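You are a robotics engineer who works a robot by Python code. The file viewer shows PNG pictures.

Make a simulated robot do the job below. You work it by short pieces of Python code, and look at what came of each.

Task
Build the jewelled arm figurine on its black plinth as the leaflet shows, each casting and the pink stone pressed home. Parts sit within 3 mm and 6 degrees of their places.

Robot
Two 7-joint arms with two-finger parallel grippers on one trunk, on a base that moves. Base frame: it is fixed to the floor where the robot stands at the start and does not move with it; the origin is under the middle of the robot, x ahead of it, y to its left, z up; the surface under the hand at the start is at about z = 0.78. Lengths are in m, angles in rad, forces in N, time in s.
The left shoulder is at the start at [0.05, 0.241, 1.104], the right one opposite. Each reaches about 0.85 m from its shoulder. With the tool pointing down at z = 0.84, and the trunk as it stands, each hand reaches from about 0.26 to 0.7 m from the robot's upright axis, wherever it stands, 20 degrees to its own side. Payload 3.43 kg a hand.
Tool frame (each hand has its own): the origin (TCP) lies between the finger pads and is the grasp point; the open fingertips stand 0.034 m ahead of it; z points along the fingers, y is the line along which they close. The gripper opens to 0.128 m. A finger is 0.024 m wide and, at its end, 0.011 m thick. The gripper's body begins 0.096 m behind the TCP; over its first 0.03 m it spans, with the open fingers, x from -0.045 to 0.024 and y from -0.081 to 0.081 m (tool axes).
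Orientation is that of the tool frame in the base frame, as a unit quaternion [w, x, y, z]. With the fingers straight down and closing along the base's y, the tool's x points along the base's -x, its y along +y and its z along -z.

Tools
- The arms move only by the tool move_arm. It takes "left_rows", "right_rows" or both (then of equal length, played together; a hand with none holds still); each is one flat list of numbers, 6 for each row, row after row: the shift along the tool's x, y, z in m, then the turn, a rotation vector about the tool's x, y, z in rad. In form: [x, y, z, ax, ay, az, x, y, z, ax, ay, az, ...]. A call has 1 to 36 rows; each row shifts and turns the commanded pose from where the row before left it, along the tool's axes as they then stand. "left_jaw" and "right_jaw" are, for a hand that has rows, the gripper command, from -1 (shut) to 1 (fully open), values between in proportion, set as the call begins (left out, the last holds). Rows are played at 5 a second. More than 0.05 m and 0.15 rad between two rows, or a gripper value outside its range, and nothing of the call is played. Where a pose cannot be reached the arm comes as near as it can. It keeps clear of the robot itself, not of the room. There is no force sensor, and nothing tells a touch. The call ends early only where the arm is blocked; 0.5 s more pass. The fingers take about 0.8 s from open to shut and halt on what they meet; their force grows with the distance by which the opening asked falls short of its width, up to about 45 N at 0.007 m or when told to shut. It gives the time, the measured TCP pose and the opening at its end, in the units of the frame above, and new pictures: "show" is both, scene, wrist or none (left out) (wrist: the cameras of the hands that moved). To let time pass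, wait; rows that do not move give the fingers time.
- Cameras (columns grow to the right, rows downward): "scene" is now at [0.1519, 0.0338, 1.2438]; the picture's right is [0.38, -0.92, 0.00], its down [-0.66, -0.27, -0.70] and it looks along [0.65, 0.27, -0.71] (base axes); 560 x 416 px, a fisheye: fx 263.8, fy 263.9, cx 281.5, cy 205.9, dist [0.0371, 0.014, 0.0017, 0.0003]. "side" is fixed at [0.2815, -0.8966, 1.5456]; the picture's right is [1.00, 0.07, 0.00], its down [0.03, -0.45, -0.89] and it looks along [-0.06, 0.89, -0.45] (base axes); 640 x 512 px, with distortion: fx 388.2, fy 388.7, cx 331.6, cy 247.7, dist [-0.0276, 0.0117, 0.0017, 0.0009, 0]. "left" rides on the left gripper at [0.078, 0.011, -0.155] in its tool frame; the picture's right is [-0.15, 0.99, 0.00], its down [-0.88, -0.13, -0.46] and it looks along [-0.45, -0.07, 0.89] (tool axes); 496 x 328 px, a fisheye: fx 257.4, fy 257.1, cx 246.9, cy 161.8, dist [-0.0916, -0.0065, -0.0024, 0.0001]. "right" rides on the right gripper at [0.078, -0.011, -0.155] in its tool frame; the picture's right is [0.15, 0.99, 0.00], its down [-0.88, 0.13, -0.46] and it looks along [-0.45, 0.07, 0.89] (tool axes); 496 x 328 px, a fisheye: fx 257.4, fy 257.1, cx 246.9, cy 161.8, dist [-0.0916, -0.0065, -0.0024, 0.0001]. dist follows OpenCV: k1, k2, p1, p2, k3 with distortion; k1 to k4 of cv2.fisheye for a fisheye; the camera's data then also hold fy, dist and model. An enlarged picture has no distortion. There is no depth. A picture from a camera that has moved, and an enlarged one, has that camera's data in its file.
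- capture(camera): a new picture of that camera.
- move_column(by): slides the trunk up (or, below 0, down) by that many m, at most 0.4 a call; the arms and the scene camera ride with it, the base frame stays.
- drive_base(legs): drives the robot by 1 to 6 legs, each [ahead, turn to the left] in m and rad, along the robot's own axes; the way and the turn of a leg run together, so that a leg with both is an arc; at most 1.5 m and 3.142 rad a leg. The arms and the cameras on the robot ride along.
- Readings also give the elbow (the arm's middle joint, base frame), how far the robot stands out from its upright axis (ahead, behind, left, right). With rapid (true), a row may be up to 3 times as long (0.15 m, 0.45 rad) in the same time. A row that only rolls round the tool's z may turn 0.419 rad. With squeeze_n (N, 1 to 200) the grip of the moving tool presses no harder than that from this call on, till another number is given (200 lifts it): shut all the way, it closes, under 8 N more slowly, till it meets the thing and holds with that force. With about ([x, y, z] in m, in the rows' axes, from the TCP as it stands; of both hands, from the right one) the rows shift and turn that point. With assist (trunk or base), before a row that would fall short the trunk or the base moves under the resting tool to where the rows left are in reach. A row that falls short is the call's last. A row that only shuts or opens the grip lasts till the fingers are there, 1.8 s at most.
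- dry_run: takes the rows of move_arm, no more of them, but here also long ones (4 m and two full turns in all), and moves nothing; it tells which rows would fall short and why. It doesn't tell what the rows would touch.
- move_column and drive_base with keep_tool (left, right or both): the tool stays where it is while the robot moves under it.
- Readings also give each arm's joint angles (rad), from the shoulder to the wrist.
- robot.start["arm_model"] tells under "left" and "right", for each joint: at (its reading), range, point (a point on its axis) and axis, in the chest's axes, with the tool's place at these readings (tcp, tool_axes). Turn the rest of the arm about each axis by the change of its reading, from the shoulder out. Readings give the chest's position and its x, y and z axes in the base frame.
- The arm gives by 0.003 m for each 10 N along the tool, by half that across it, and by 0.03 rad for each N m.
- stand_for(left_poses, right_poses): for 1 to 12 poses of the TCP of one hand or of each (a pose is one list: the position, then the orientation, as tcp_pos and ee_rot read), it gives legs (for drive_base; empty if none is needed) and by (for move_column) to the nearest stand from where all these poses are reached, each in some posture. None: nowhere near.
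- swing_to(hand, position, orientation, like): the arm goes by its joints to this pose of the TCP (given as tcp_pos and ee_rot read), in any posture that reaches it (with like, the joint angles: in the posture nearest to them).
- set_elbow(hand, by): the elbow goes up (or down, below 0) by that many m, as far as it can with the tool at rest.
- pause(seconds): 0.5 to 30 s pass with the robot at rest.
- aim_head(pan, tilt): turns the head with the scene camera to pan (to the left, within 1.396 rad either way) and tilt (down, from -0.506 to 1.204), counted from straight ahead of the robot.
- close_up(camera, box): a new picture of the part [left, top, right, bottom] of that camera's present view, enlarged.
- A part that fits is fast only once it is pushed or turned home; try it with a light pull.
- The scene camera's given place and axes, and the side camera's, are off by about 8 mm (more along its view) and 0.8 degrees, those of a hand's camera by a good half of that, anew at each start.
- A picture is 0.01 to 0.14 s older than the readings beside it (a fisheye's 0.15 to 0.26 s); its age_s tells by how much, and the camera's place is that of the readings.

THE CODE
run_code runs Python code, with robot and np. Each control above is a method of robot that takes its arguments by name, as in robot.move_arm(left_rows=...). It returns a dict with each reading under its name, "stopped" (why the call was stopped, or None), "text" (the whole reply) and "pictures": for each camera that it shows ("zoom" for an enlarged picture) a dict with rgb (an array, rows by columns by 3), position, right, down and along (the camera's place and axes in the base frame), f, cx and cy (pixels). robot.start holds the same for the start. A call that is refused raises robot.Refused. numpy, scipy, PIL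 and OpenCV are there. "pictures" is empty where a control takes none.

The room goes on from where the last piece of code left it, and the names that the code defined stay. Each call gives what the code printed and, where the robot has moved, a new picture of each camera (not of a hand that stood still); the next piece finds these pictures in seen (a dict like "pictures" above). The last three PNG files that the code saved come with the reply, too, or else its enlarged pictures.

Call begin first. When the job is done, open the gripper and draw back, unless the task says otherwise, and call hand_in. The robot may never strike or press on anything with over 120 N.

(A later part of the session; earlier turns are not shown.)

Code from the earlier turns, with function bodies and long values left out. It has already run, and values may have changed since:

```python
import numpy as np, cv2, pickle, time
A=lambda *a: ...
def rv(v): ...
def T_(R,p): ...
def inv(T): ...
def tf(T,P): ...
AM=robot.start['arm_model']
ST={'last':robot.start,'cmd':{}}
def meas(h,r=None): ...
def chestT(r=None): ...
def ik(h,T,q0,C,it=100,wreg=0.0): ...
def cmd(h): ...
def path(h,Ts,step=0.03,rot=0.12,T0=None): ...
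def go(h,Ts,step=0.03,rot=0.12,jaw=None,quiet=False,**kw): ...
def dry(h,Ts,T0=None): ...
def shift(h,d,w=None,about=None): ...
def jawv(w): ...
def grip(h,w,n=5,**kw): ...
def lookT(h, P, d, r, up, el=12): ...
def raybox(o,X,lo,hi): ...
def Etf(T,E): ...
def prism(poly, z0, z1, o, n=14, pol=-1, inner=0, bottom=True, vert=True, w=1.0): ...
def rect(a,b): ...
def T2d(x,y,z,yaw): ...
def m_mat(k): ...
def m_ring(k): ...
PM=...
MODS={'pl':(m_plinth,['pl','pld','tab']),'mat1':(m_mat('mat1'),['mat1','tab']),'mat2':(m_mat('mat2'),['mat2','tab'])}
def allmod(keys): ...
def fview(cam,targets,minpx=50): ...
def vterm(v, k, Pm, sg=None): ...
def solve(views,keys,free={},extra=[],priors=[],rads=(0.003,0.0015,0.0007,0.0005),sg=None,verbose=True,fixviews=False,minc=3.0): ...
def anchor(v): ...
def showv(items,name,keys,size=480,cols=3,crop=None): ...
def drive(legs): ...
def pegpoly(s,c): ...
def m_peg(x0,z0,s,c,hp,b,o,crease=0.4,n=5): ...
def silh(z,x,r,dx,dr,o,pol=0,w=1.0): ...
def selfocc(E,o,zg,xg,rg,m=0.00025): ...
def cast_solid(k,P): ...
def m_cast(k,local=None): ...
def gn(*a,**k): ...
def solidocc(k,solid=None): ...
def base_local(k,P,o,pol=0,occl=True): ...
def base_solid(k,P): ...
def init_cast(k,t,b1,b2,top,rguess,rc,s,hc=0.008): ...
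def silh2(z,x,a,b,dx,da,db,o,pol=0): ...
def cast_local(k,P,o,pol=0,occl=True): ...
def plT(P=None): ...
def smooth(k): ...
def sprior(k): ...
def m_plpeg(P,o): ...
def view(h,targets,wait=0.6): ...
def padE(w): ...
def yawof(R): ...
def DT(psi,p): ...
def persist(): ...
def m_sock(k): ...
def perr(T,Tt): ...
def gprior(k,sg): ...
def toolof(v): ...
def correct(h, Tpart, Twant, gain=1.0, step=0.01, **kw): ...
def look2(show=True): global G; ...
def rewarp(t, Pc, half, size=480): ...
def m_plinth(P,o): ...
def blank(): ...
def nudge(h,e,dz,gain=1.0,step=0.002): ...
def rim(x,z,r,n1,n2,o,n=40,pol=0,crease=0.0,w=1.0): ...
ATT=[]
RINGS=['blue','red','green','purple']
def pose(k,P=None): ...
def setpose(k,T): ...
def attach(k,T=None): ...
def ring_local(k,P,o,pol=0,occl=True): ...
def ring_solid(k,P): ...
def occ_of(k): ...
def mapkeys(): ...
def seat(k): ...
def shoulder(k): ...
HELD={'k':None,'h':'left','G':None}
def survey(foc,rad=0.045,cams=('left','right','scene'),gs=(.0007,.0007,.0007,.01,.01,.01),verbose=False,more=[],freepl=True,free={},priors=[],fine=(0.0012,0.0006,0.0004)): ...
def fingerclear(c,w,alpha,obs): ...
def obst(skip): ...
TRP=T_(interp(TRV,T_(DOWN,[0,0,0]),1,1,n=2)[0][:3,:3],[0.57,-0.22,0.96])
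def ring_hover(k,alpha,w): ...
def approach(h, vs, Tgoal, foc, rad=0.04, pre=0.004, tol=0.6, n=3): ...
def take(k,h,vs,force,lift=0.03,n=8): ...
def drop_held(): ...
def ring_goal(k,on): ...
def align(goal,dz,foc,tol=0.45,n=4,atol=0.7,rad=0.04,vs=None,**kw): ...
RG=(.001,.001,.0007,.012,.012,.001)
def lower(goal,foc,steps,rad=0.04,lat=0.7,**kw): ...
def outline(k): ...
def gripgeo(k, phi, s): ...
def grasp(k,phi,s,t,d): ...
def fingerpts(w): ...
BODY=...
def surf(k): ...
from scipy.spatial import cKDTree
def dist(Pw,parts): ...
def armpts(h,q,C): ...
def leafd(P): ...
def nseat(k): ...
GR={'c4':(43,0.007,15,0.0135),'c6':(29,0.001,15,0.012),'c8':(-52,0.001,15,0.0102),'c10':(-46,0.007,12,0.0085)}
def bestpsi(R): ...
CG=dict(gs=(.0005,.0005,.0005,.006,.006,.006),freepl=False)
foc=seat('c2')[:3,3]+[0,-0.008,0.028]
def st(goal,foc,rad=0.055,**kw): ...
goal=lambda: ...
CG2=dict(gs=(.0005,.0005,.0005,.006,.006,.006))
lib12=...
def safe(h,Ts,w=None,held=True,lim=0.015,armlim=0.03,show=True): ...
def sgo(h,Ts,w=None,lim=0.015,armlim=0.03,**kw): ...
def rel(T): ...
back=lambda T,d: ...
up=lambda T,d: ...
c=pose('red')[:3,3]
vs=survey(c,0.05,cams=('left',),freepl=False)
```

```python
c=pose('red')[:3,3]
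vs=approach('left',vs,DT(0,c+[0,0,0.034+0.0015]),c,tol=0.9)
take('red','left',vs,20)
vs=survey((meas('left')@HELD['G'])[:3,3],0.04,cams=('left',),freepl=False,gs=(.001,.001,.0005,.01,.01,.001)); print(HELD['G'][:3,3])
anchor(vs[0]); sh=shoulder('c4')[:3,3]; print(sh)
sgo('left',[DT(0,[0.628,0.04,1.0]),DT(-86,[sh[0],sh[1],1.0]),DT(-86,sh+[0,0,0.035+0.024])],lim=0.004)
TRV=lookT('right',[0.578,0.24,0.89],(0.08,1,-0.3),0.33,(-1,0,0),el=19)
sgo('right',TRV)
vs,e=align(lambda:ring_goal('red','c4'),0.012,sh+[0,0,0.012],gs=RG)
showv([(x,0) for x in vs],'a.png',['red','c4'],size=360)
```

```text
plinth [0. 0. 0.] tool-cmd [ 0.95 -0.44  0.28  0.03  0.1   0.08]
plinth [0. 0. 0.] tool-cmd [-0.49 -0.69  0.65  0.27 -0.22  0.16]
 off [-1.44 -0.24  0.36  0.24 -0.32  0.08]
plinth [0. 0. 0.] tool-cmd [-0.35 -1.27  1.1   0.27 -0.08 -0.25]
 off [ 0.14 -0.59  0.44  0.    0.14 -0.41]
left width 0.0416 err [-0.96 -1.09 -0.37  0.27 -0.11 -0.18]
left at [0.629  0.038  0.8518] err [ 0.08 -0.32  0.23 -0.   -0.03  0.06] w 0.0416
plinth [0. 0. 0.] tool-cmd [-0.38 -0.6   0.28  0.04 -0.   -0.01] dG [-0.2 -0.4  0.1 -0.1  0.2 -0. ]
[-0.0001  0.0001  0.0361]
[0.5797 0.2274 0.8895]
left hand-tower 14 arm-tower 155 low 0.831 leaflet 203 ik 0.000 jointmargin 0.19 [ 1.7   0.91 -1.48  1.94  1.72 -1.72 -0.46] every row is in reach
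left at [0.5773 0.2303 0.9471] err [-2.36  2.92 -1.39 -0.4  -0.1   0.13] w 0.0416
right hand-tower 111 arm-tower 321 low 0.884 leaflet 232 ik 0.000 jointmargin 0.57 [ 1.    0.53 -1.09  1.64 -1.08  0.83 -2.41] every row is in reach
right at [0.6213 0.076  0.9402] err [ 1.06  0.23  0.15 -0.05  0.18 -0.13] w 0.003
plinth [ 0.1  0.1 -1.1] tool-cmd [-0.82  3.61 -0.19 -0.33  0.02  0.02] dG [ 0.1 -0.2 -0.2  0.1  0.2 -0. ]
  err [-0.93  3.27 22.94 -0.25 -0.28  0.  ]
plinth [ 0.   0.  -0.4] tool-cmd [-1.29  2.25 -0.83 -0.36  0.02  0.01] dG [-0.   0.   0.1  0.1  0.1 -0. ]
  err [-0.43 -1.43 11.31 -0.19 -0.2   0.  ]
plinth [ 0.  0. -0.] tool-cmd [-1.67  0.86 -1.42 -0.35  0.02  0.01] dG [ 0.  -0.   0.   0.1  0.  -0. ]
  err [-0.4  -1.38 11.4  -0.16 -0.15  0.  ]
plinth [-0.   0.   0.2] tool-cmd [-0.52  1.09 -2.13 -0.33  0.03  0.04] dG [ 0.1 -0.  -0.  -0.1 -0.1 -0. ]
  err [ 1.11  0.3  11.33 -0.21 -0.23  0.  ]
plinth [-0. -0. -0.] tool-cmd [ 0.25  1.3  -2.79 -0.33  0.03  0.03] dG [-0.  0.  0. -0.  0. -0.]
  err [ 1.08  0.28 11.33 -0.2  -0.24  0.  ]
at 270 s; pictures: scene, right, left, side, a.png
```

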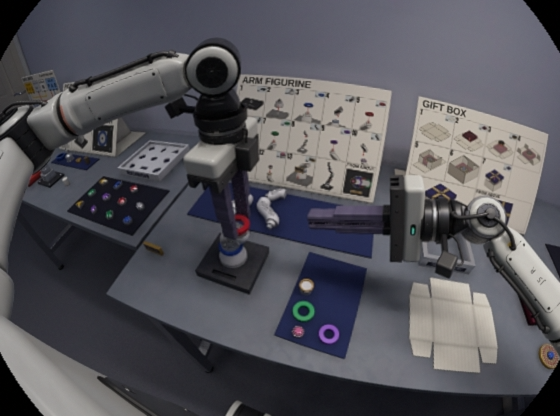

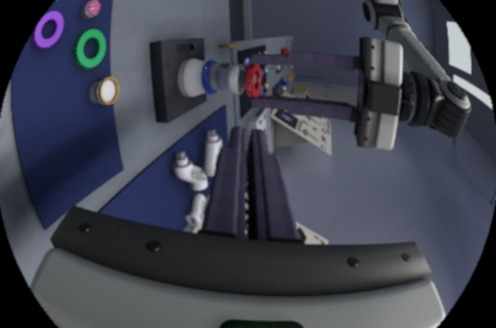

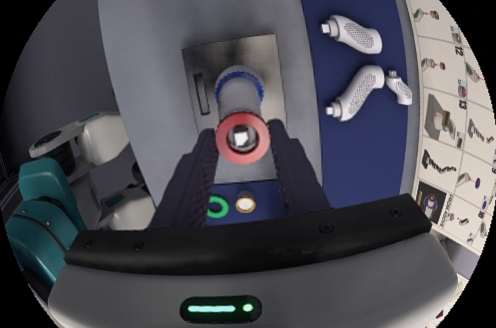

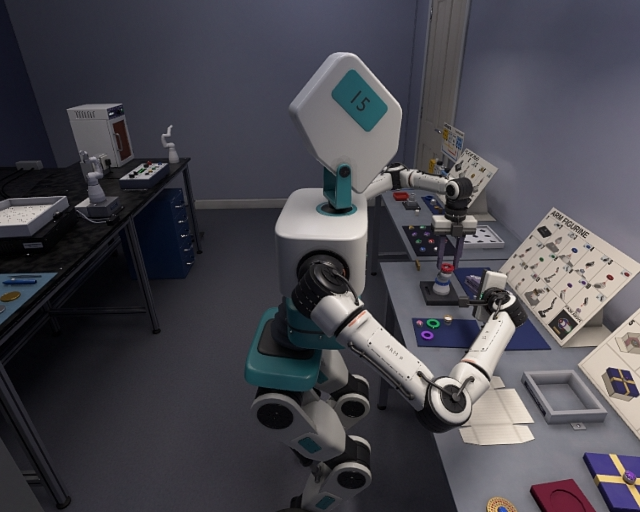

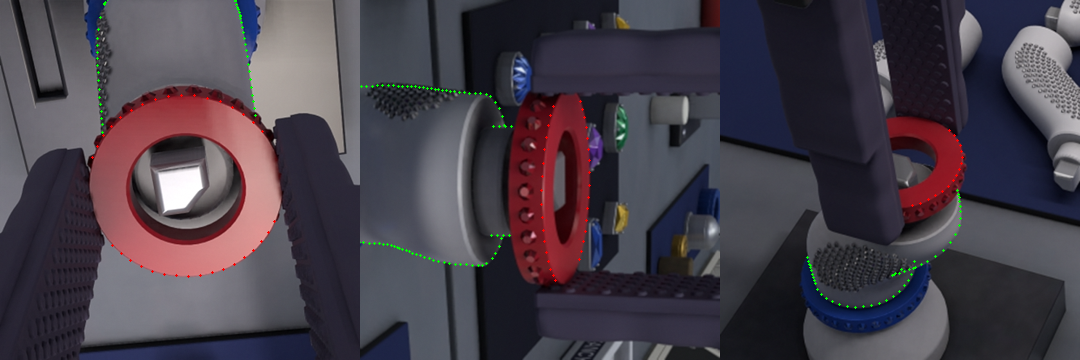

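```python
def finish_ring(k,on,wopen):
    sh=shoulder(on)[:3,3]
    vs,e,ok=lower(lambda:ring_goal(k,on),sh+[0,0,0.008],[0.0092,0.005,-0.0005],gs=RG,lat=0.6)
    if ok and e[2]<1.2:
        grip('left',wopen); drop_held(); go('left',shift('left',[0,0,0.05]),step=0.012)
        attach(k,ring_goal(k,on))
        vs=survey(sh+[0,0,0.005],0.04,free={k+'_p':[0,1,2,3,4]}); print(k,PM[k+'_p']*1000); persist()
    showv([(x,0) for x in vs],'a.png',[k,on],size=360); return vs
vs=finish_ring('red','c4',0.06)
```

```text
plinth [0.  0.  0.1] tool-cmd [-0.65  0.88 -1.89 -0.32 -0.01  0.02] dG [ 0.   0.  -0.1  0.   0.  -0. ]
  want 9.2 err [-0.42 -0.32 10.24 -0.16 -0.23  0.  ]
plinth [-0.  -0.1  0.7] tool-cmd [-0.75  1.88 -0.91 -0.42 -0.04  0.02] dG [-0.1  0.1 -0.1 -0.4 -2.3 -0. ]
  want 5.0 err [-0.2   0.76  6.1  -2.48 -0.85  0.02]
plinth [-0.  -0.  -0.1] tool-cmd [-0.56  1.84 -0.4  -0.23 -0.38 -0.01] dG [ 0.1 -0.1  0.1  0.7  2.6 -0. ]
  want -0.5 err [ 0.23  0.44 -0.09  0.28 -0.27 -0.  ]
left width 0.0602 err [ 0.78  1.73 -2.15 -0.24 -0.09  0.13]
left at [0.5793 0.2289 0.9755] err [-1.02  2.63 -0.05 -0.16 -0.17 -0.03] w 0.0602
plinth [-0.   0.   0.2] tool-cmd [-1.19  1.71 -0.98 -0.38 -0.12 -0.  ]
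red [-0.4708  0.324  -0.1327  4.0623  4.6458  0.    ]
at 278 s; pictures: scene, left, side, a.png
```

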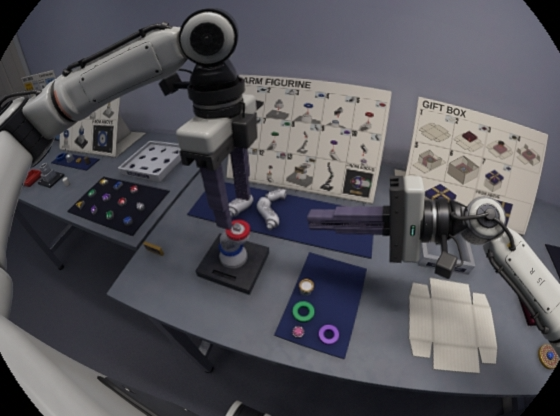

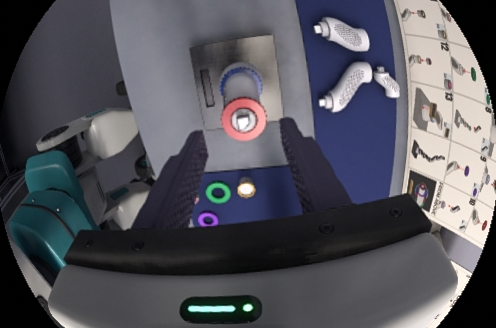

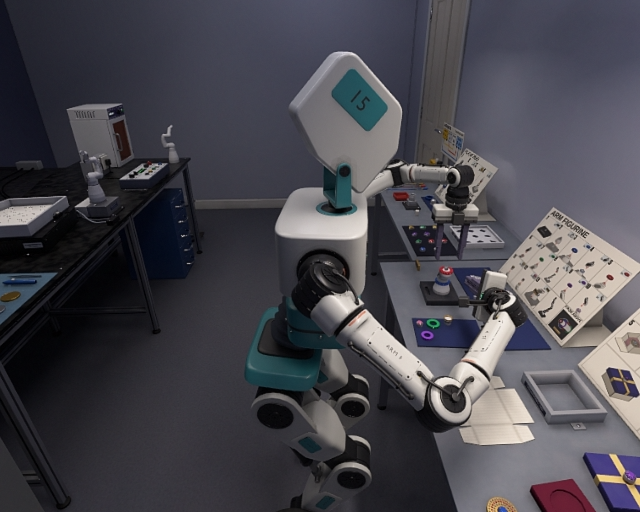

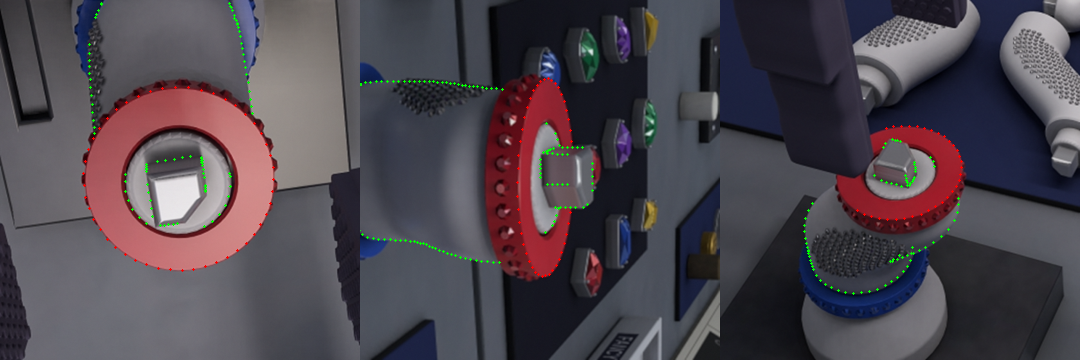

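```python
def cast_hover(k,via,extra=0.016):
    g,w=grasp(k,*GR[k]); Tp=pose(k)@g
    sgo('left',via+[back(Tp,0.12),back(Tp,0.045)],w=w+extra)
    foc=tf(pose(k),[PM[k+'_x'][-1]/2,0,PM[k+'_s'][0]*0.62])
    vs=survey(foc,0.055,cams=('left',),freepl=False)
    return vs,Tp,foc
anchor(vs[0])
sgo('right',rel(TRP))
vs,Tp,foc=cast_hover('c6',[DT(-86,[0.58,0.228,1.0]),DT(-30,[0.68,0.32,1.0])])
showv([(vs[0],0)],'a.png',['c6','c8'],size=400)
```

```text
right hand-tower 120 arm-tower 330 low 0.889 leaflet 238 ik 0.000 jointmargin 0.54 [ 1.23  1.19 -1.01  1.91 -1.08  1.47 -2.38] every row is in reach
right at [ 0.562  -0.2135  0.96  ] err [ 2.27  1.7   0.    0.6  -0.2  -0.23] w 0.003
left hand-tower 50 arm-tower 166 low 0.831 leaflet 109 ik 0.000 jointmargin 0.16 [ 1.53  1.02 -1.54  1.62  1.48 -1.32  0.23] every row is in reach
left at [0.7026 0.3248 0.8644] err [-1.42  3.04 -2.72  0.15 -0.06  0.31] w 0.0502
plinth [0. 0. 0.] tool-cmd [ 0.33  3.57 -0.3   0.17 -0.08  0.19]
at 284 s; pictures: scene, right, left, side, a.png
```

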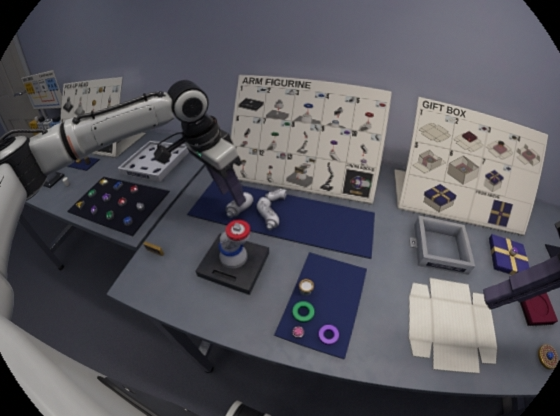

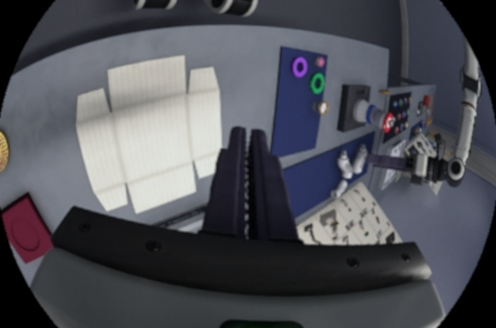

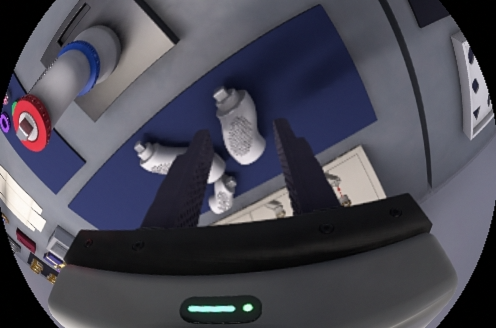

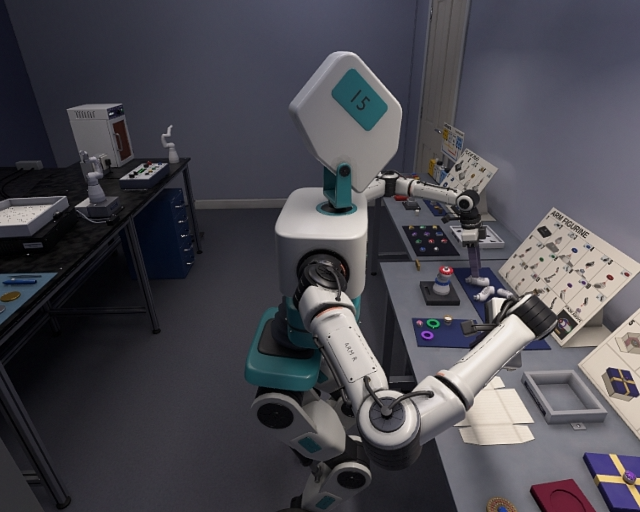

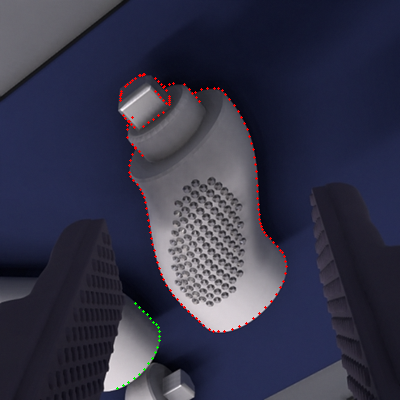

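```python
def cast_pick(k,vs,Tp,foc):
    vs=approach('left',vs,Tp,foc,rad=0.055,tol=0.9,pre=0.005)
    take(k,'left',vs,45,lift=0.04)
    foc=tf(meas('left')@HELD['G'],[PM[k+'_x'][-1]/2,0,PM[k+'_s'][0]*0.62])
    vs=survey(foc,0.055,cams=('left','scene'),freepl=False,gs=(.002,.002,.002,.06,.06,.06),fine=(0.003,0.002,0.0012,0.0006,0.0004))
    showv([(x,0) for x in vs],'a.png',[k],size=400); anchor(vs[0]); return vs
vs=cast_pick('c6',vs,Tp,foc)
```

```text
plinth [0. 0. 0.] tool-cmd [-1.52 -2.12  0.1   0.21 -0.11  0.25]
plinth [0. 0. 0.] tool-cmd [-0.64 -2.27  0.26  0.14  0.21 -0.02]
 off [ 0.89 -0.16  0.15 -0.07  0.32 -0.27]
left width 0.0325 err [-1.69 -2.38 -0.54 -0.33  0.18 -0.01]
left at [0.7168 0.3179 0.8636] err [ 0.95  0.2  -0.19 -0.46 -0.03  0.01] w 0.0325
plinth [0. 0. 0.] tool-cmd [ 1.01  1.25 -0.26 -0.42 -0.12 -0.02] dG [ 0.  -0.4 -0.3 -1.6  0.6  1.5]
at 292 s; pictures: scene, left, side, a.png
```

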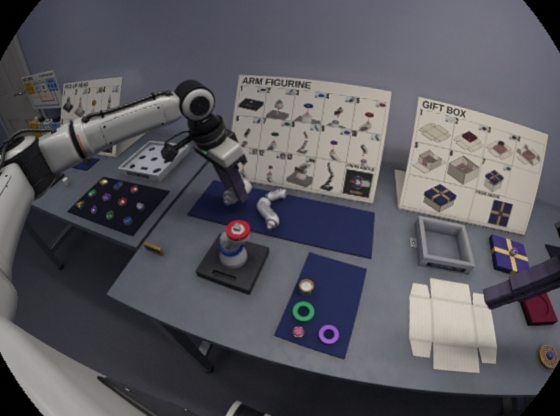

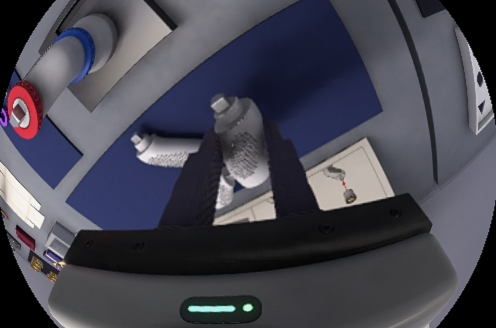

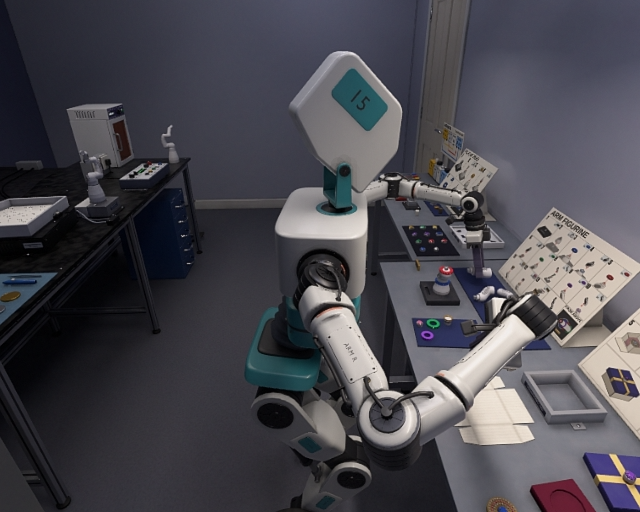

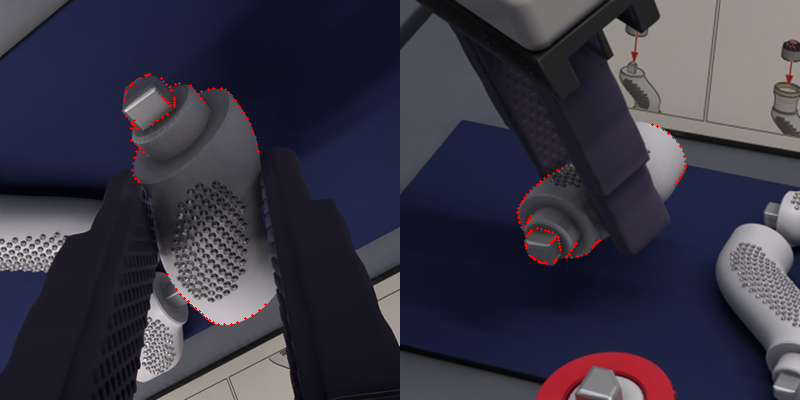

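```python
def cast_over(k,on,zsafe,ps=-170):
    Tq=seat(on)@inv(HELD['G'])
    sgo('left',[DT(-100,[0.52,0.30,zsafe]),DT(ps,[0.52,0.28,zsafe]),up(Tq,0.07),up(Tq,0.035)],lim=0.012)
sgo('left',[shift('left',[0,0.01,0.08]),DT(-30,[0.67,0.34,1.02])])
drive([[-0.14,0]])
cast_over('c6','c4',1.02)
TRV0=lookT('right',[0.578,0.235,0.91],(0.22,1,-0.15),0.33,(-1,0,0),el=19)
sgo('right',TRV0)
foc=seat('c4')[:3,3]+[0,-0.008,0.048]
vs=survey(foc,0.06,gs=(.001,.001,.001,.02,.02,.02),fine=(0.002,0.0012,0.0006,0.0004),verbose=True)
print(perr(pose('c6'),seat('c4')))
showv([(x,0) for x in vs],'a.png',['c6','c4','red'],size=440)
```

```text
left hand-tower 82 arm-tower 179 low 0.839 leaflet 98 ik 0.000 jointmargin 0.10 [ 1.8   0.87 -1.43  1.39  1.66 -1.91  0.01] every row is in reach
left at [0.6702 0.3359 1.019 ] err [ 0.2  -4.1  -1.   -0.11  0.03 -0.13] w 0.0325
[0.0225, 0.0013, 0.001] [0.5285, 0.3368, 1.0179] [0.4204, -0.2142, 0.9599] [0.0192, -0.0015, 1.1033]
left hand-tower 28 arm-tower 202 low 0.913 leaflet 288 ik 0.000 jointmargin 0.10 [ 1.56  0.82 -1.89  2.29  0.03 -1.66 -1.82] every row is in reach
left at [0.5604 0.2135 0.97  ] err [ 0.75 -0.93  1.34 -0.03 -0.11 -0.22] w 0.0325
right hand-tower 115 arm-tower 325 low 0.866 leaflet 254 ik 0.000 jointmargin 0.28 [ 0.97  0.33 -0.9   1.17 -0.98  0.94 -2.72] every row is in reach
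right at [0.5977 0.0597 0.9371] err [ 1.44 -1.49  0.27  0.07  0.26  0.21] w 0.003
edges 1272 median |res| mm 0.097 within .25mm 0.80
 view 0 left vs reading [ 0.5 -0.2  0.9  0.3 -2.1  2.1] sd [0.09 0.13 0.16 0.5  0.36 0.5 ]
 view 1 right vs reading [-0.6  0.8  0.6 -0.8 -0.2  1.2] sd [0.07 0.06 0.05 0.31 0.27 0.33]
 view 2 scene [-0.2  0.1  0.1  0.   0.3 -0.2] sd [0.5  0.43 0.3  0.68 0.81 0.73]
  pl [573.09 249.09  66.64] sd [0.06 0.09 1.42]
  c6_p [-0.04  0.61 -0.19 10.91  2.62 30.91] sd [0.14 0.12 0.06 2.54 1.54 7.31]
plinth [-0.1 -0.1  0.8] tool-cmd [ 2.   -1.17  1.71  0.07 -0.07 -0.  ] dG [-0.3 -0.   0.6  1.8 -0.2 -0.4]
[ 2.5635 -0.7698 36.4023  0.2183 -0.7352  1.6943]
at 307 s; pictures: scene, right, left, side, a.png
```

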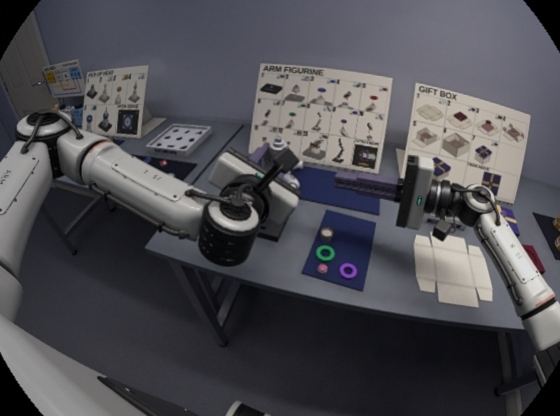

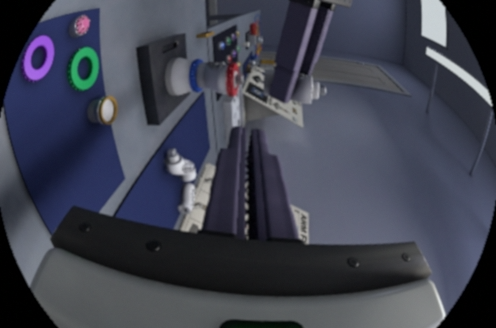

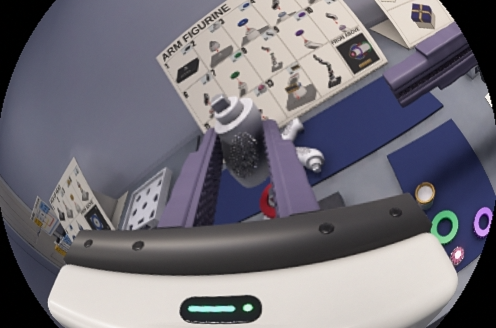

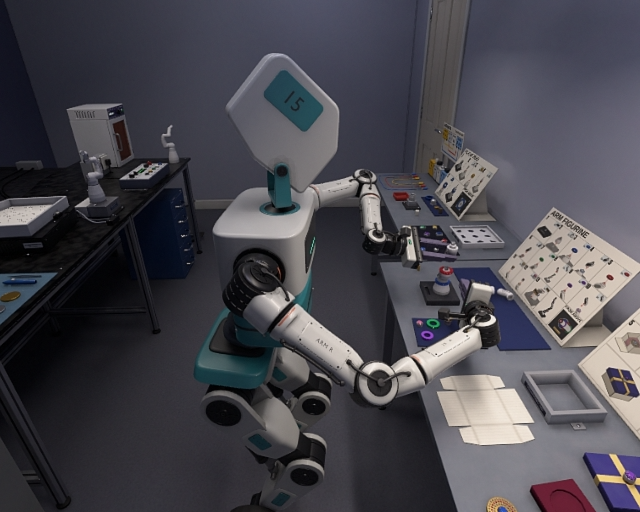

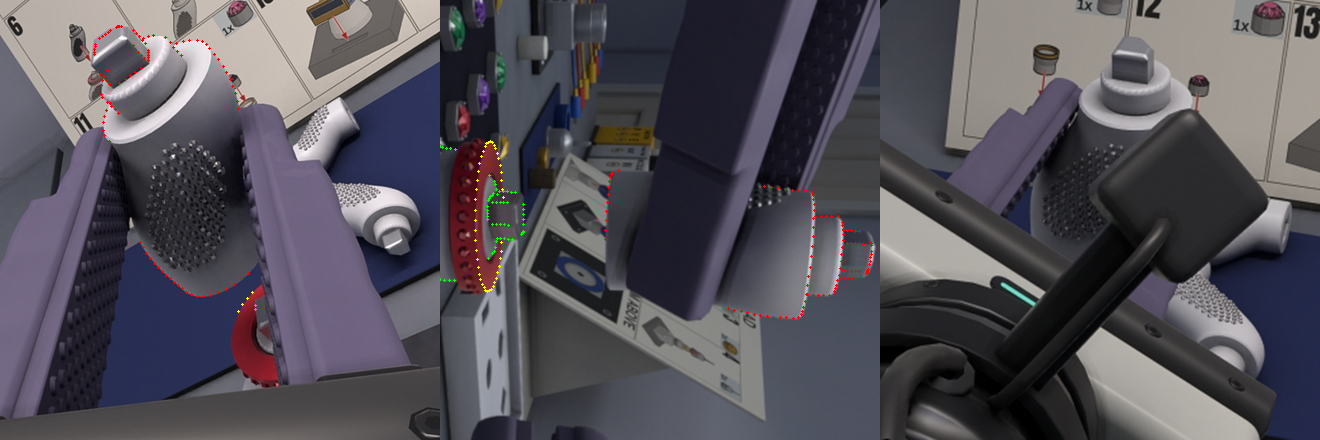

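```python
def gripocc(Tt,w,o,X,m=0.002,own=True):
    Ti=inv(Tt); o=tf(Ti,o); X=tf(Ti,X); oc=np.zeros(len(X),bool); B=[([-.048,-.087,-.2],[.025+m,.087,-.096+m])]
    for a,b,z0,z1 in((w/2-m*.3,w/2+.012+m,0.008,.034+m),(w/2-m*.3,w/2+.018+m,-.04,.011),(w/2-m*.3,w/2+.022+m,-.1,-.04)):
        B+=[([-.012-m,a,z0],[.012+m,b,z1]),([-.012-m,-b,z0],[.012+m,-a,z1])]
    if not own: B+=[([.058,-.012,-.185],[.105,.034,-.135]),([.02,-.012,-.2],[.07,.025,-.16]),([-.05,-.05,-.3],[.05,.05,-.2])]
    for lo,hi in B: oc|=raybox(o,X,lo,hi)
    return oc
foc=seat('c4')[:3,3]+[0,-0.008,0.035]
goal=lambda:seat('c4')
correct('left',pose('c6'),up(goal(),0.017),step=0.005)
vs,e=align(goal,0.012,foc,rad=0.058,atol=0.7,tol=0.5,**CG)
showv([(x,0) for x in vs],'a.png',['c6','c4','red'],size=440)
```

```text
plinth [0. 0. 0.] tool-cmd [ 1.62 -0.28  1.04 -0.16  0.14  0.22] dG [ 0.1 -0.  -0.1  0.   0.1  0. ]
  err [-0.62  0.83 16.3  -0.19  0.11  0.18]
plinth [0. 0. 0.] tool-cmd [ 1.18  0.3   2.43 -0.18  0.16  0.18] dG [ 0.  -0.   0.1 -0.   0.  -0.1]
  err [-0.47  0.78 13.39 -0.26  0.1   0.13]
plinth [0. 0. 0.] tool-cmd [ 0.26  0.03  2.2  -0.17  0.15  0.19] dG [ 0.   0.  -0.1  0.1  0.   0. ]
  err [-1.15 -0.09 11.8  -0.21  0.05  0.22]
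plinth [0. 0. 0.] tool-cmd [ 1.31  0.4   1.85 -0.17  0.14  0.19] dG [-0.   0.   0.1 -0.1 -0.1 -0. ]
  err [ 0.83  0.37 11.6  -0.26  0.16  0.12]
plinth [0. 0. 0.] tool-cmd [ 1.44 -0.83  2.38 -0.16  0.14  0.17] dG [-0.   0.  -0.   0.1  0.  -0. ]
  err [ 0.32 -1.15 12.52 -0.25  0.1   0.19]
at 314 s; pictures: scene, left, side, a.png
```

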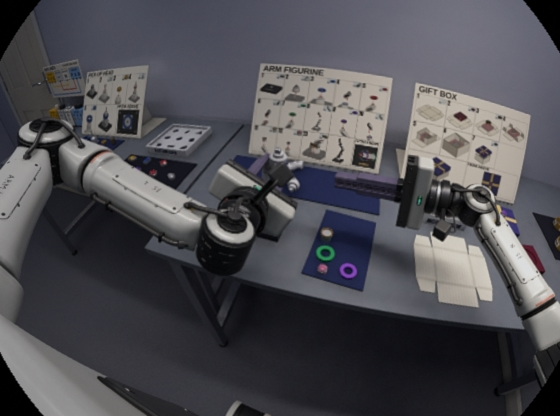

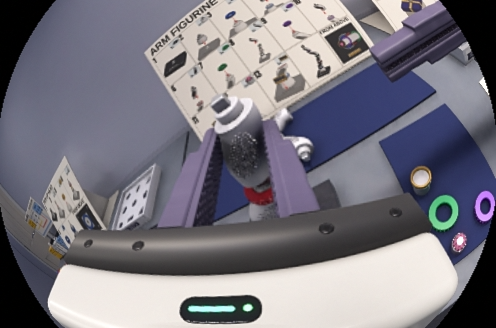

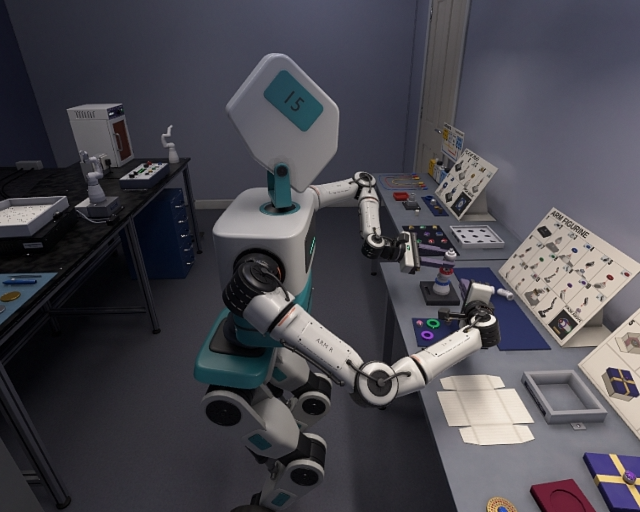

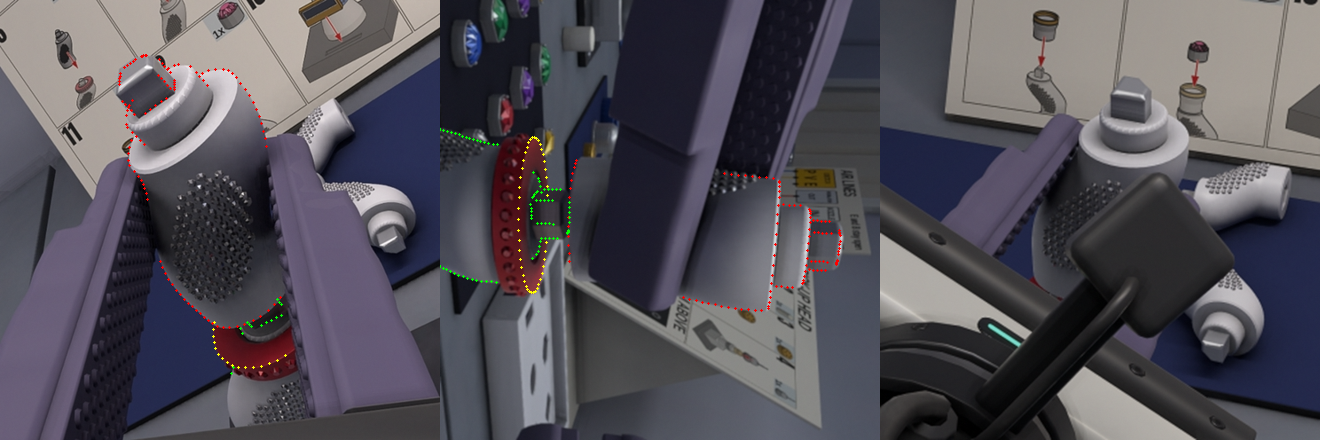

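```python
vs,e,ok=lower(goal,foc,[0.0098,0.0065,0.003,0.0],rad=0.058,lat=0.35,**CG)
showv([(x,0) for x in vs[:2]],'a.png',['c6','c4','red'],size=400)
```

```text
plinth [0. 0. 0.] tool-cmd [ 2.59 -0.68  0.96 -0.13  0.14  0.2 ] dG [ 0.  -0.  -0.   0.3 -0.  -0.1]
  want 9.799999999999999 err [ 1.33 -0.59  8.43 -0.2  -0.03  0.5 ]
plinth [0. 0. 0.] tool-cmd [ 1.76 -0.2   1.57 -0.15  0.15  0.19] dG [-0.1 -0.   0.1 -0.1 -0.   0. ]
  want 6.5 err [ 0.08  0.15  7.03 -0.2   0.02  0.44]
plinth [0. 0. 0.] tool-cmd [ 1.76 -0.67  1.94  0.16  0.01  0.12] dG [ 0.1 -0.1  0.1  0.   0.2  0.1]
  want 3.0 err [ 0.26 -0.13  3.64  0.21 -0.28  0.27]
plinth [0. 0. 0.] tool-cmd [ 1.82 -0.33  2.09  0.12 -0.07  0.11] dG [-0.1  0.   0.   0.  -0.   0. ]
  want 0.0 err [ 0.28  0.26  0.04  0.2  -0.35  0.31]
at 319 s; pictures: scene, left, side, a.png
```

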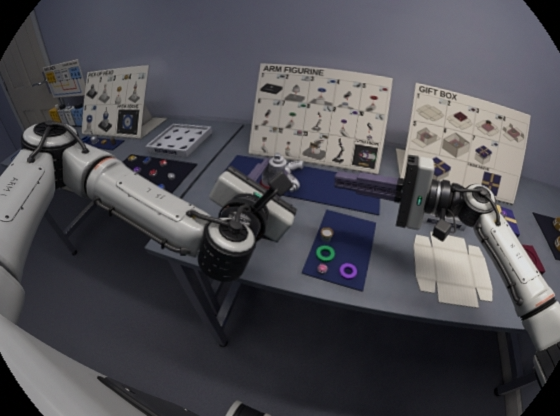

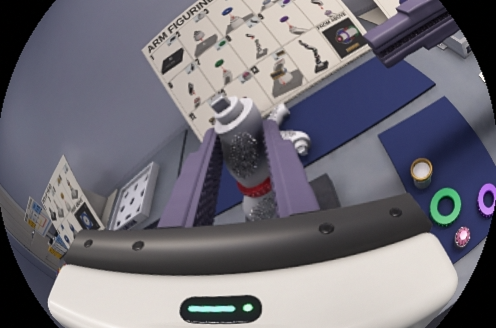

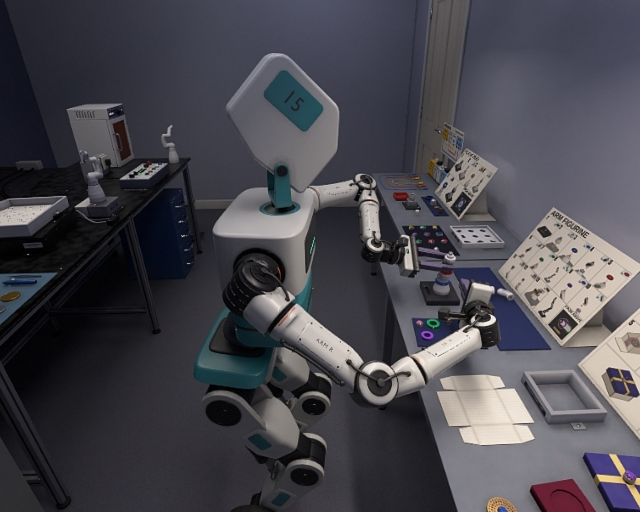

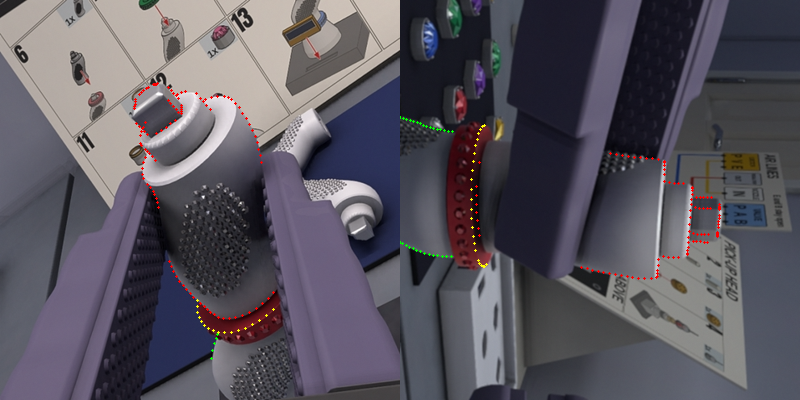

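```python
lib13 = r'''
PM['plt']=np.zeros(3)
def plT(P=None):
    P=P or PM; x,y,yaw=P['pl']; z,a,b=P['plt']; return T2d(x,y,P['pld'][2]+z,yaw-np.pi/2)@T_(rv([a,b,0]),[0,0,0])
def m_plinth(P,o):
    a,b,zt=P['pld']; T=plT(P); return Etf(T,prism(rect(b,a),P['tab'][0]-zt,0,tf(inv(T),o),n=20,inner=0.5))
MODS['pl']=(m_plinth,['pl','plt'])
def attach(k,T=None):
    T=pose(k) if T is None else T
    if k not in ATT: ATT.append(k); MODS[k]=(MODS[k][0],MODS[k][1]+['pl','plt'])
    setpose(k,T)
def pulltest(goal,foc,d,rad=0.058,**kw):
    nudge(HELD['h'],[0,0],d,step=0.001)
    vs=survey(foc,rad,free={'plt':None},priors=[((lambda P:P['plt']/A(.002,.02,.02)),['plt'])],fine=(0.002,0.0012,0.0006,0.0004),**kw)
    e=perr(pose(HELD['k']),goal()); g1=goal()[:3,3]; s=PM['plt'].copy(); PM['plt'][:]=0
    print('  joint gap',e.round(2),'seat rose %.2f'%((g1-goal()[:3,3])[2]*1000),'plinth z,tilt',(s*1000).round(1)); PM['plt'][:]=s; return vs,e
'''
open('lib13.py','w').write(lib13); exec(lib13)
for k in ATT: MODS[k]=(MODS[k][0],MODS[k][1]+['plt'])
nudge('left',[0,0],-0.0035,step=0.001); vs,e=st(goal,foc,0.058,**CG)
nudge('left',[0,0],0.0035,step=0.001)
vs,e=pulltest(goal,foc,0.003,**CG2)
showv([(vs[1],2),(vs[1],0)],'a.png',['c6','c4','c2','pl'],size=400)
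```

```text
plinth [0. 0. 0.] tool-cmd [ 1.71 -0.49  5.49  0.19 -0.23  0.12] dG [ 0.1 -0.  -0.  -0.   0.  -0. ]
  err [ 0.28  0.12  0.07  0.26 -0.56  0.3 ]
plinth [-0.  -0.7 -0.7] tool-cmd [ 2.71 -0.55 -0.44 -0.08  0.32  0.01] dG [ 0.  -0.   0.  -0.1  0.1  0. ]
  joint gap [ 0.34  0.36  0.07  0.12 -0.4   0.11] seat rose 0.37 plinth z,tilt [ 0.4 -7.2 -1.5]
at 323 s; pictures: scene, side, a.png
```

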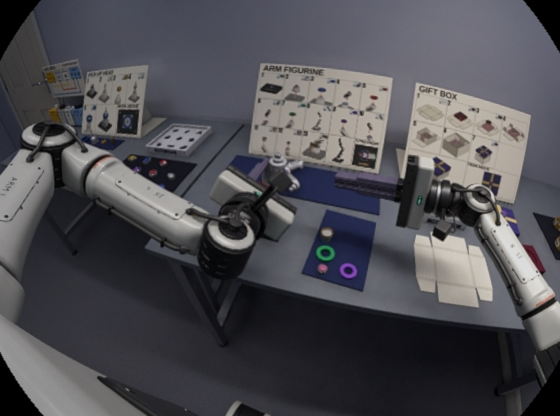

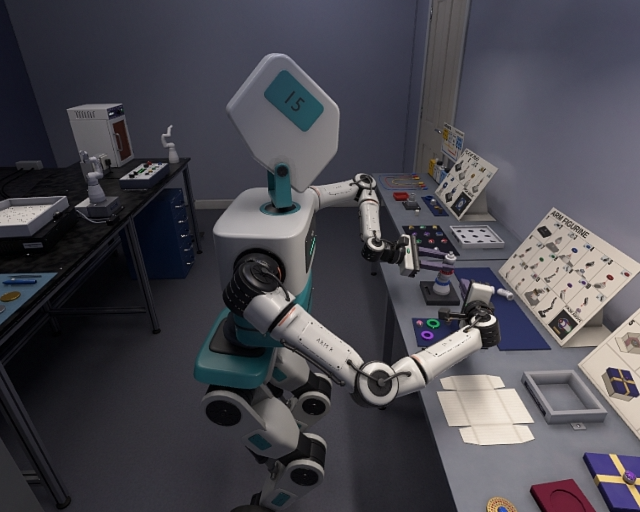

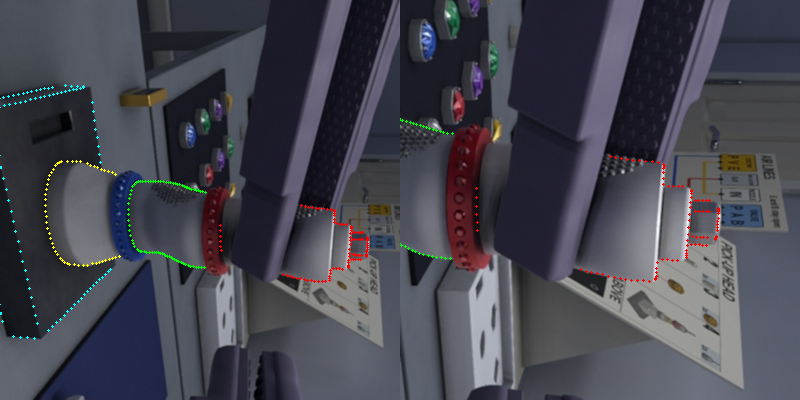

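```python
def cast_release(k,on,foc,d,wopen):
    nudge('left',[0,0],-d,step=0.001); PM['plt'][:]=0
    grip('left',wopen,n=6); drop_held()
    go('left',back(cmd('left'),0.045),step=0.008)
    vs=survey(foc,0.058); attach(k,seat(on))
    vs=survey(foc,0.058,free={k+'_p':None}); print(k,'seated',perr(pose(k),seat(on)).round(2),'plinth',PM['pl'])
    showv([(x,0) for x in vs],'a.png',[k,on],size=440); persist(); return vs
vs,e=pulltest(goal,foc,0.0015,**CG2)
assert e[2]<0.5
vs=cast_release('c6','c4',foc,0.0045,0.048)
```

```text
plinth [-0.  -1.2  1. ] tool-cmd [ 2.52 -1.19  5.39 -0.09 -0.33 -0.13] dG [ 0.   0.1 -0.1 -0.2 -0.1 -0. ]
  joint gap [ 1.34  1.03  8.08 -0.16 -0.42 -0.21] seat rose -0.09 plinth z,tilt [-0.1  1.5  0.9]
Traceback (most recent call last):
  File "code70", line 10, in <module>
    assert e[2]<0.5
           ^^^^^^^^
AssertionError
at 324 s; pictures: scene, left, side, 1517_zoom.png, 1518_zoom.png, 1519_zoom.png
```

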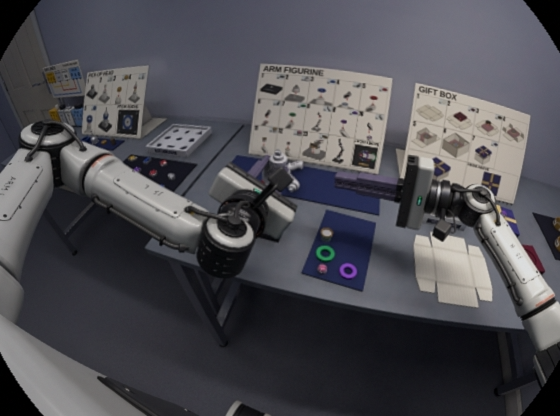

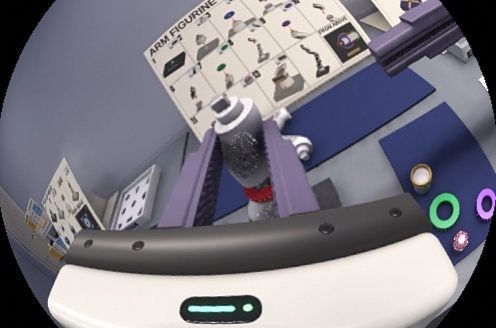

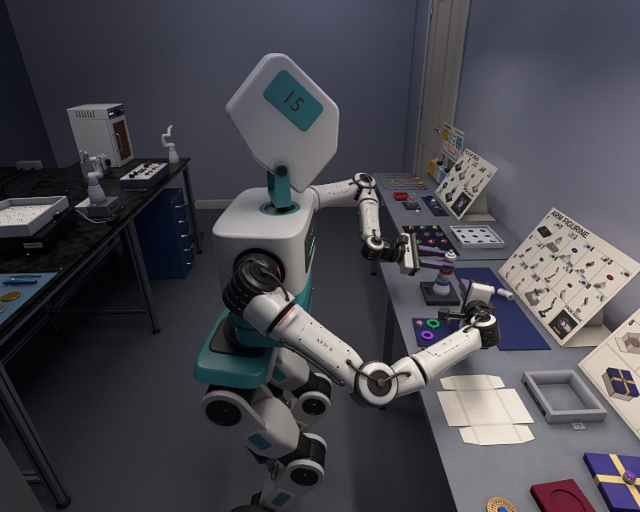

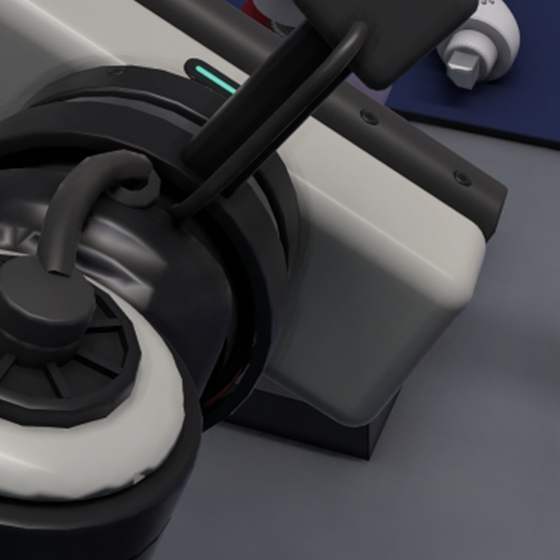

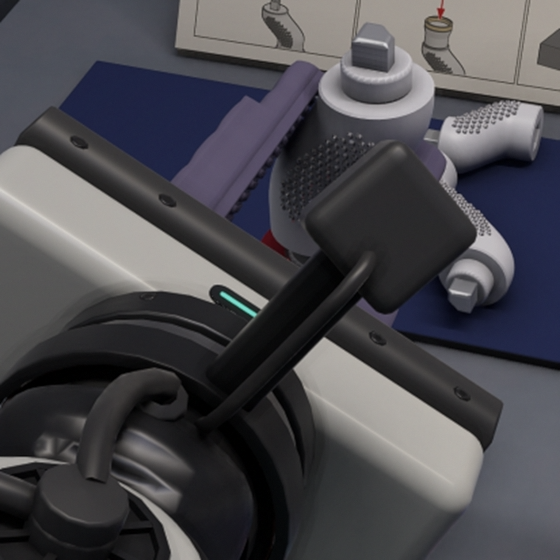

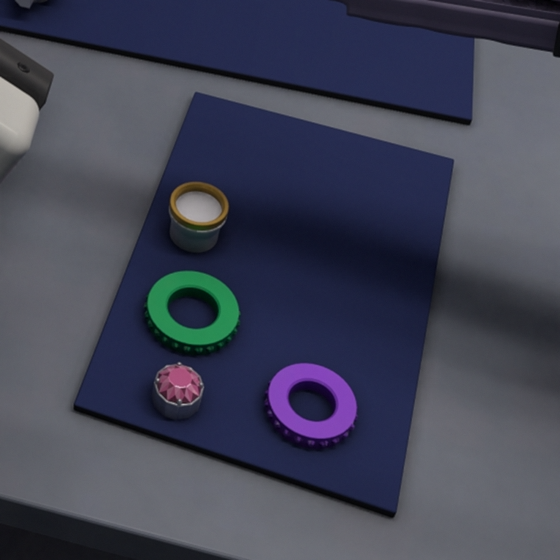

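```python
PM['plt'][:]=0
nudge('left',[0.6,0.5],0.003)
vs=survey(foc,0.058,**CG2); print(perr(pose('c6'),goal()).round(2))
vs,e=align(goal,0.0115,foc,rad=0.058,atol=0.7,tol=0.8,n=3,vs=vs,**CG)
vs,e,ok=lower(goal,foc,[0.0075,0.0035,0.0],rad=0.058,lat=0.35,**CG)
showv([(x,0) for x in vs[:2]],'a.png',['c6','c4','red'],size=400)
```

```text
plinth [-0.2 -0.  -1.5] tool-cmd [ 2.09 -1.29  1.21 -0.01  0.11 -0.12] dG [-0.1  0.1 -0.1  0.  -0.1 -0. ]
[-0.04  0.39  6.6  -0.05  0.03 -0.04]
  err [-0.04  0.39  6.6  -0.05  0.03 -0.04]
plinth [0. 0. 0.] tool-cmd [ 1.13 -1.    2.5  -0.06  0.08 -0.11] dG [-0.   0.  -0.   0.   0.  -0.1]
  err [-1.    0.32 12.76 -0.15 -0.01 -0.  ]
plinth [0. 0. 0.] tool-cmd [ 1.39 -0.54  2.97 -0.04  0.11 -0.11] dG [ 0. -0.  0.  0. -0. -0.]
  err [ 0.05  0.56 11.98 -0.16  0.01  0.05]
plinth [0. 0. 0.] tool-cmd [ 2.21 -1.62  2.9   0.15 -0.04  0.03] dG [ 0.1 -0.   0.  -0.   0.1  0.1]
  want 7.5 err [ 0.95 -0.56  7.63  0.08 -0.21  0.08]
plinth [0. 0. 0.] tool-cmd [ 1.88 -0.96 -0.41  0.02 -0.02 -0.07] dG [-0.1 -0.1  0.2  0.   0.2  0.1]
  want 3.5 err [ 0.48  0.34  0.13  0.1  -0.33 -0.1 ]
plinth [0. 0. 0.] tool-cmd [ 2.07 -0.78 -0.21  0.01 -0.01 -0.05] dG [-0.  0. -0.  0. -0.  0.]
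  want 0.0 err [ 0.44  0.37  0.15  0.09 -0.29 -0.05]
at 332 s; pictures: scene, left, side, a.png
```

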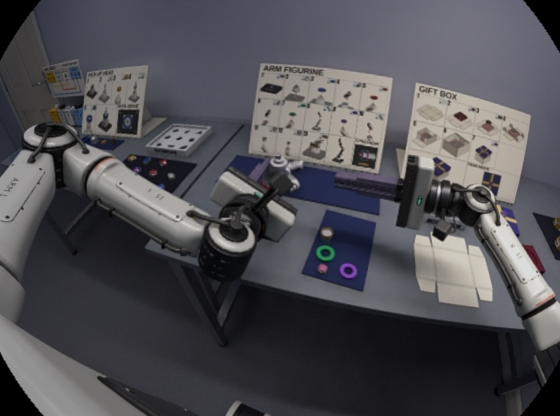

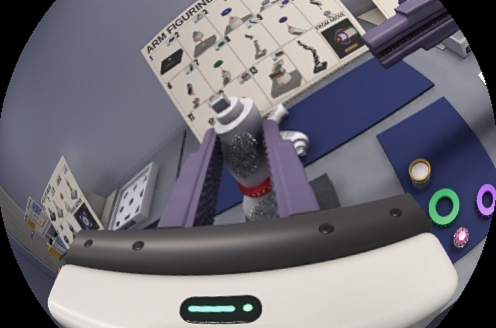

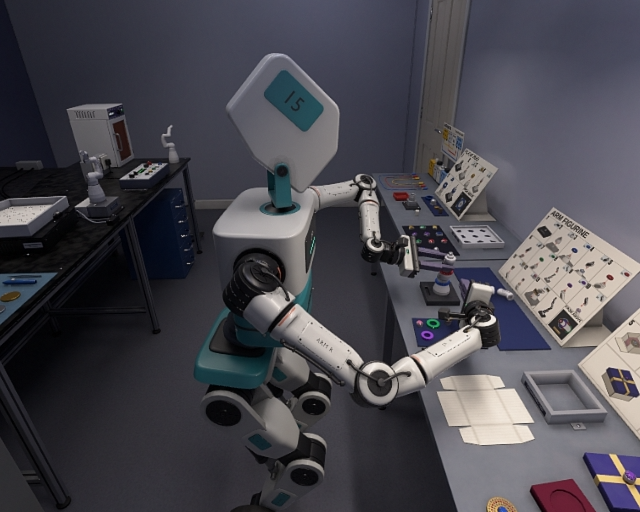

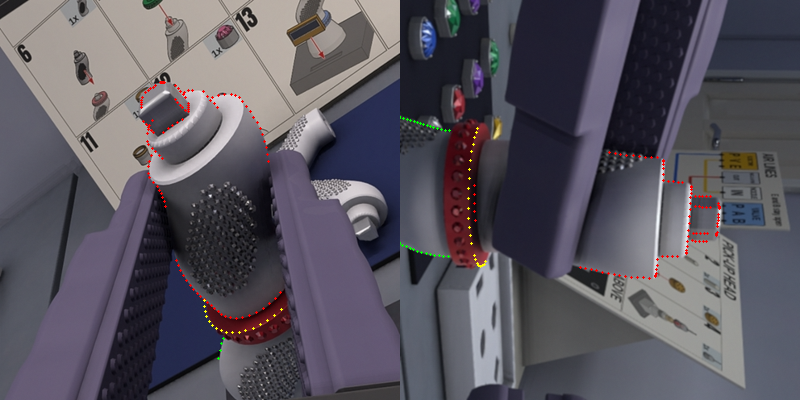

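```python
nudge('left',[0,0],-0.0057,step=0.001); vs,e=st(goal,foc,0.058,**CG)
nudge('left',[0,0],0.0033,step=0.001)
vs,e=pulltest(goal,foc,0.0018,**CG2)
assert e[2]<0.5
vs=cast_release('c6','c4',foc,0.002,0.048)
```

```text
plinth [0. 0. 0.] tool-cmd [ 2.06 -1.16  5.4   0.16 -0.14  0.05] dG [ 0.1 -0.1  0.1 -0.   0.1  0. ]
  err [ 0.58  0.15  0.21  0.24 -0.48 -0.01]
plinth [ 0.1 -0.1  0.5] tool-cmd [ 1.96 -1.14  0.27  0.12 -0.07  0.02] dG [-0.1  0.  -0.   0.  -0.1  0. ]
  joint gap [ 0.54  0.45  0.06  0.13 -0.22 -0.01] seat rose 0.00 plinth z,tilt [0.  2.3 1.3]
left width 0.0485 err [ 0.99 -2.03  0.72 -0.05 -0.31 -0.05]
left at [0.5156 0.2048 0.9415] err [ 1.39 -1.07 -0.96 -0.05 -0.31 -0.05] w 0.0485
plinth [-0.  -0.  -1.2] tool-cmd [ 2.19 -1.12  0.1   0.03 -0.13 -0.02]
plinth [0.  0.  0.6] tool-cmd [ 2.17 -1.2   0.32  0.04 -0.11 -0.04]
c6 seated [ 0.34  0.39  0.21  0.04 -0.46  0.3 ] plinth [0.5729 0.2471 0.0653]
at 342 s; pictures: scene, left, side, a.png
```

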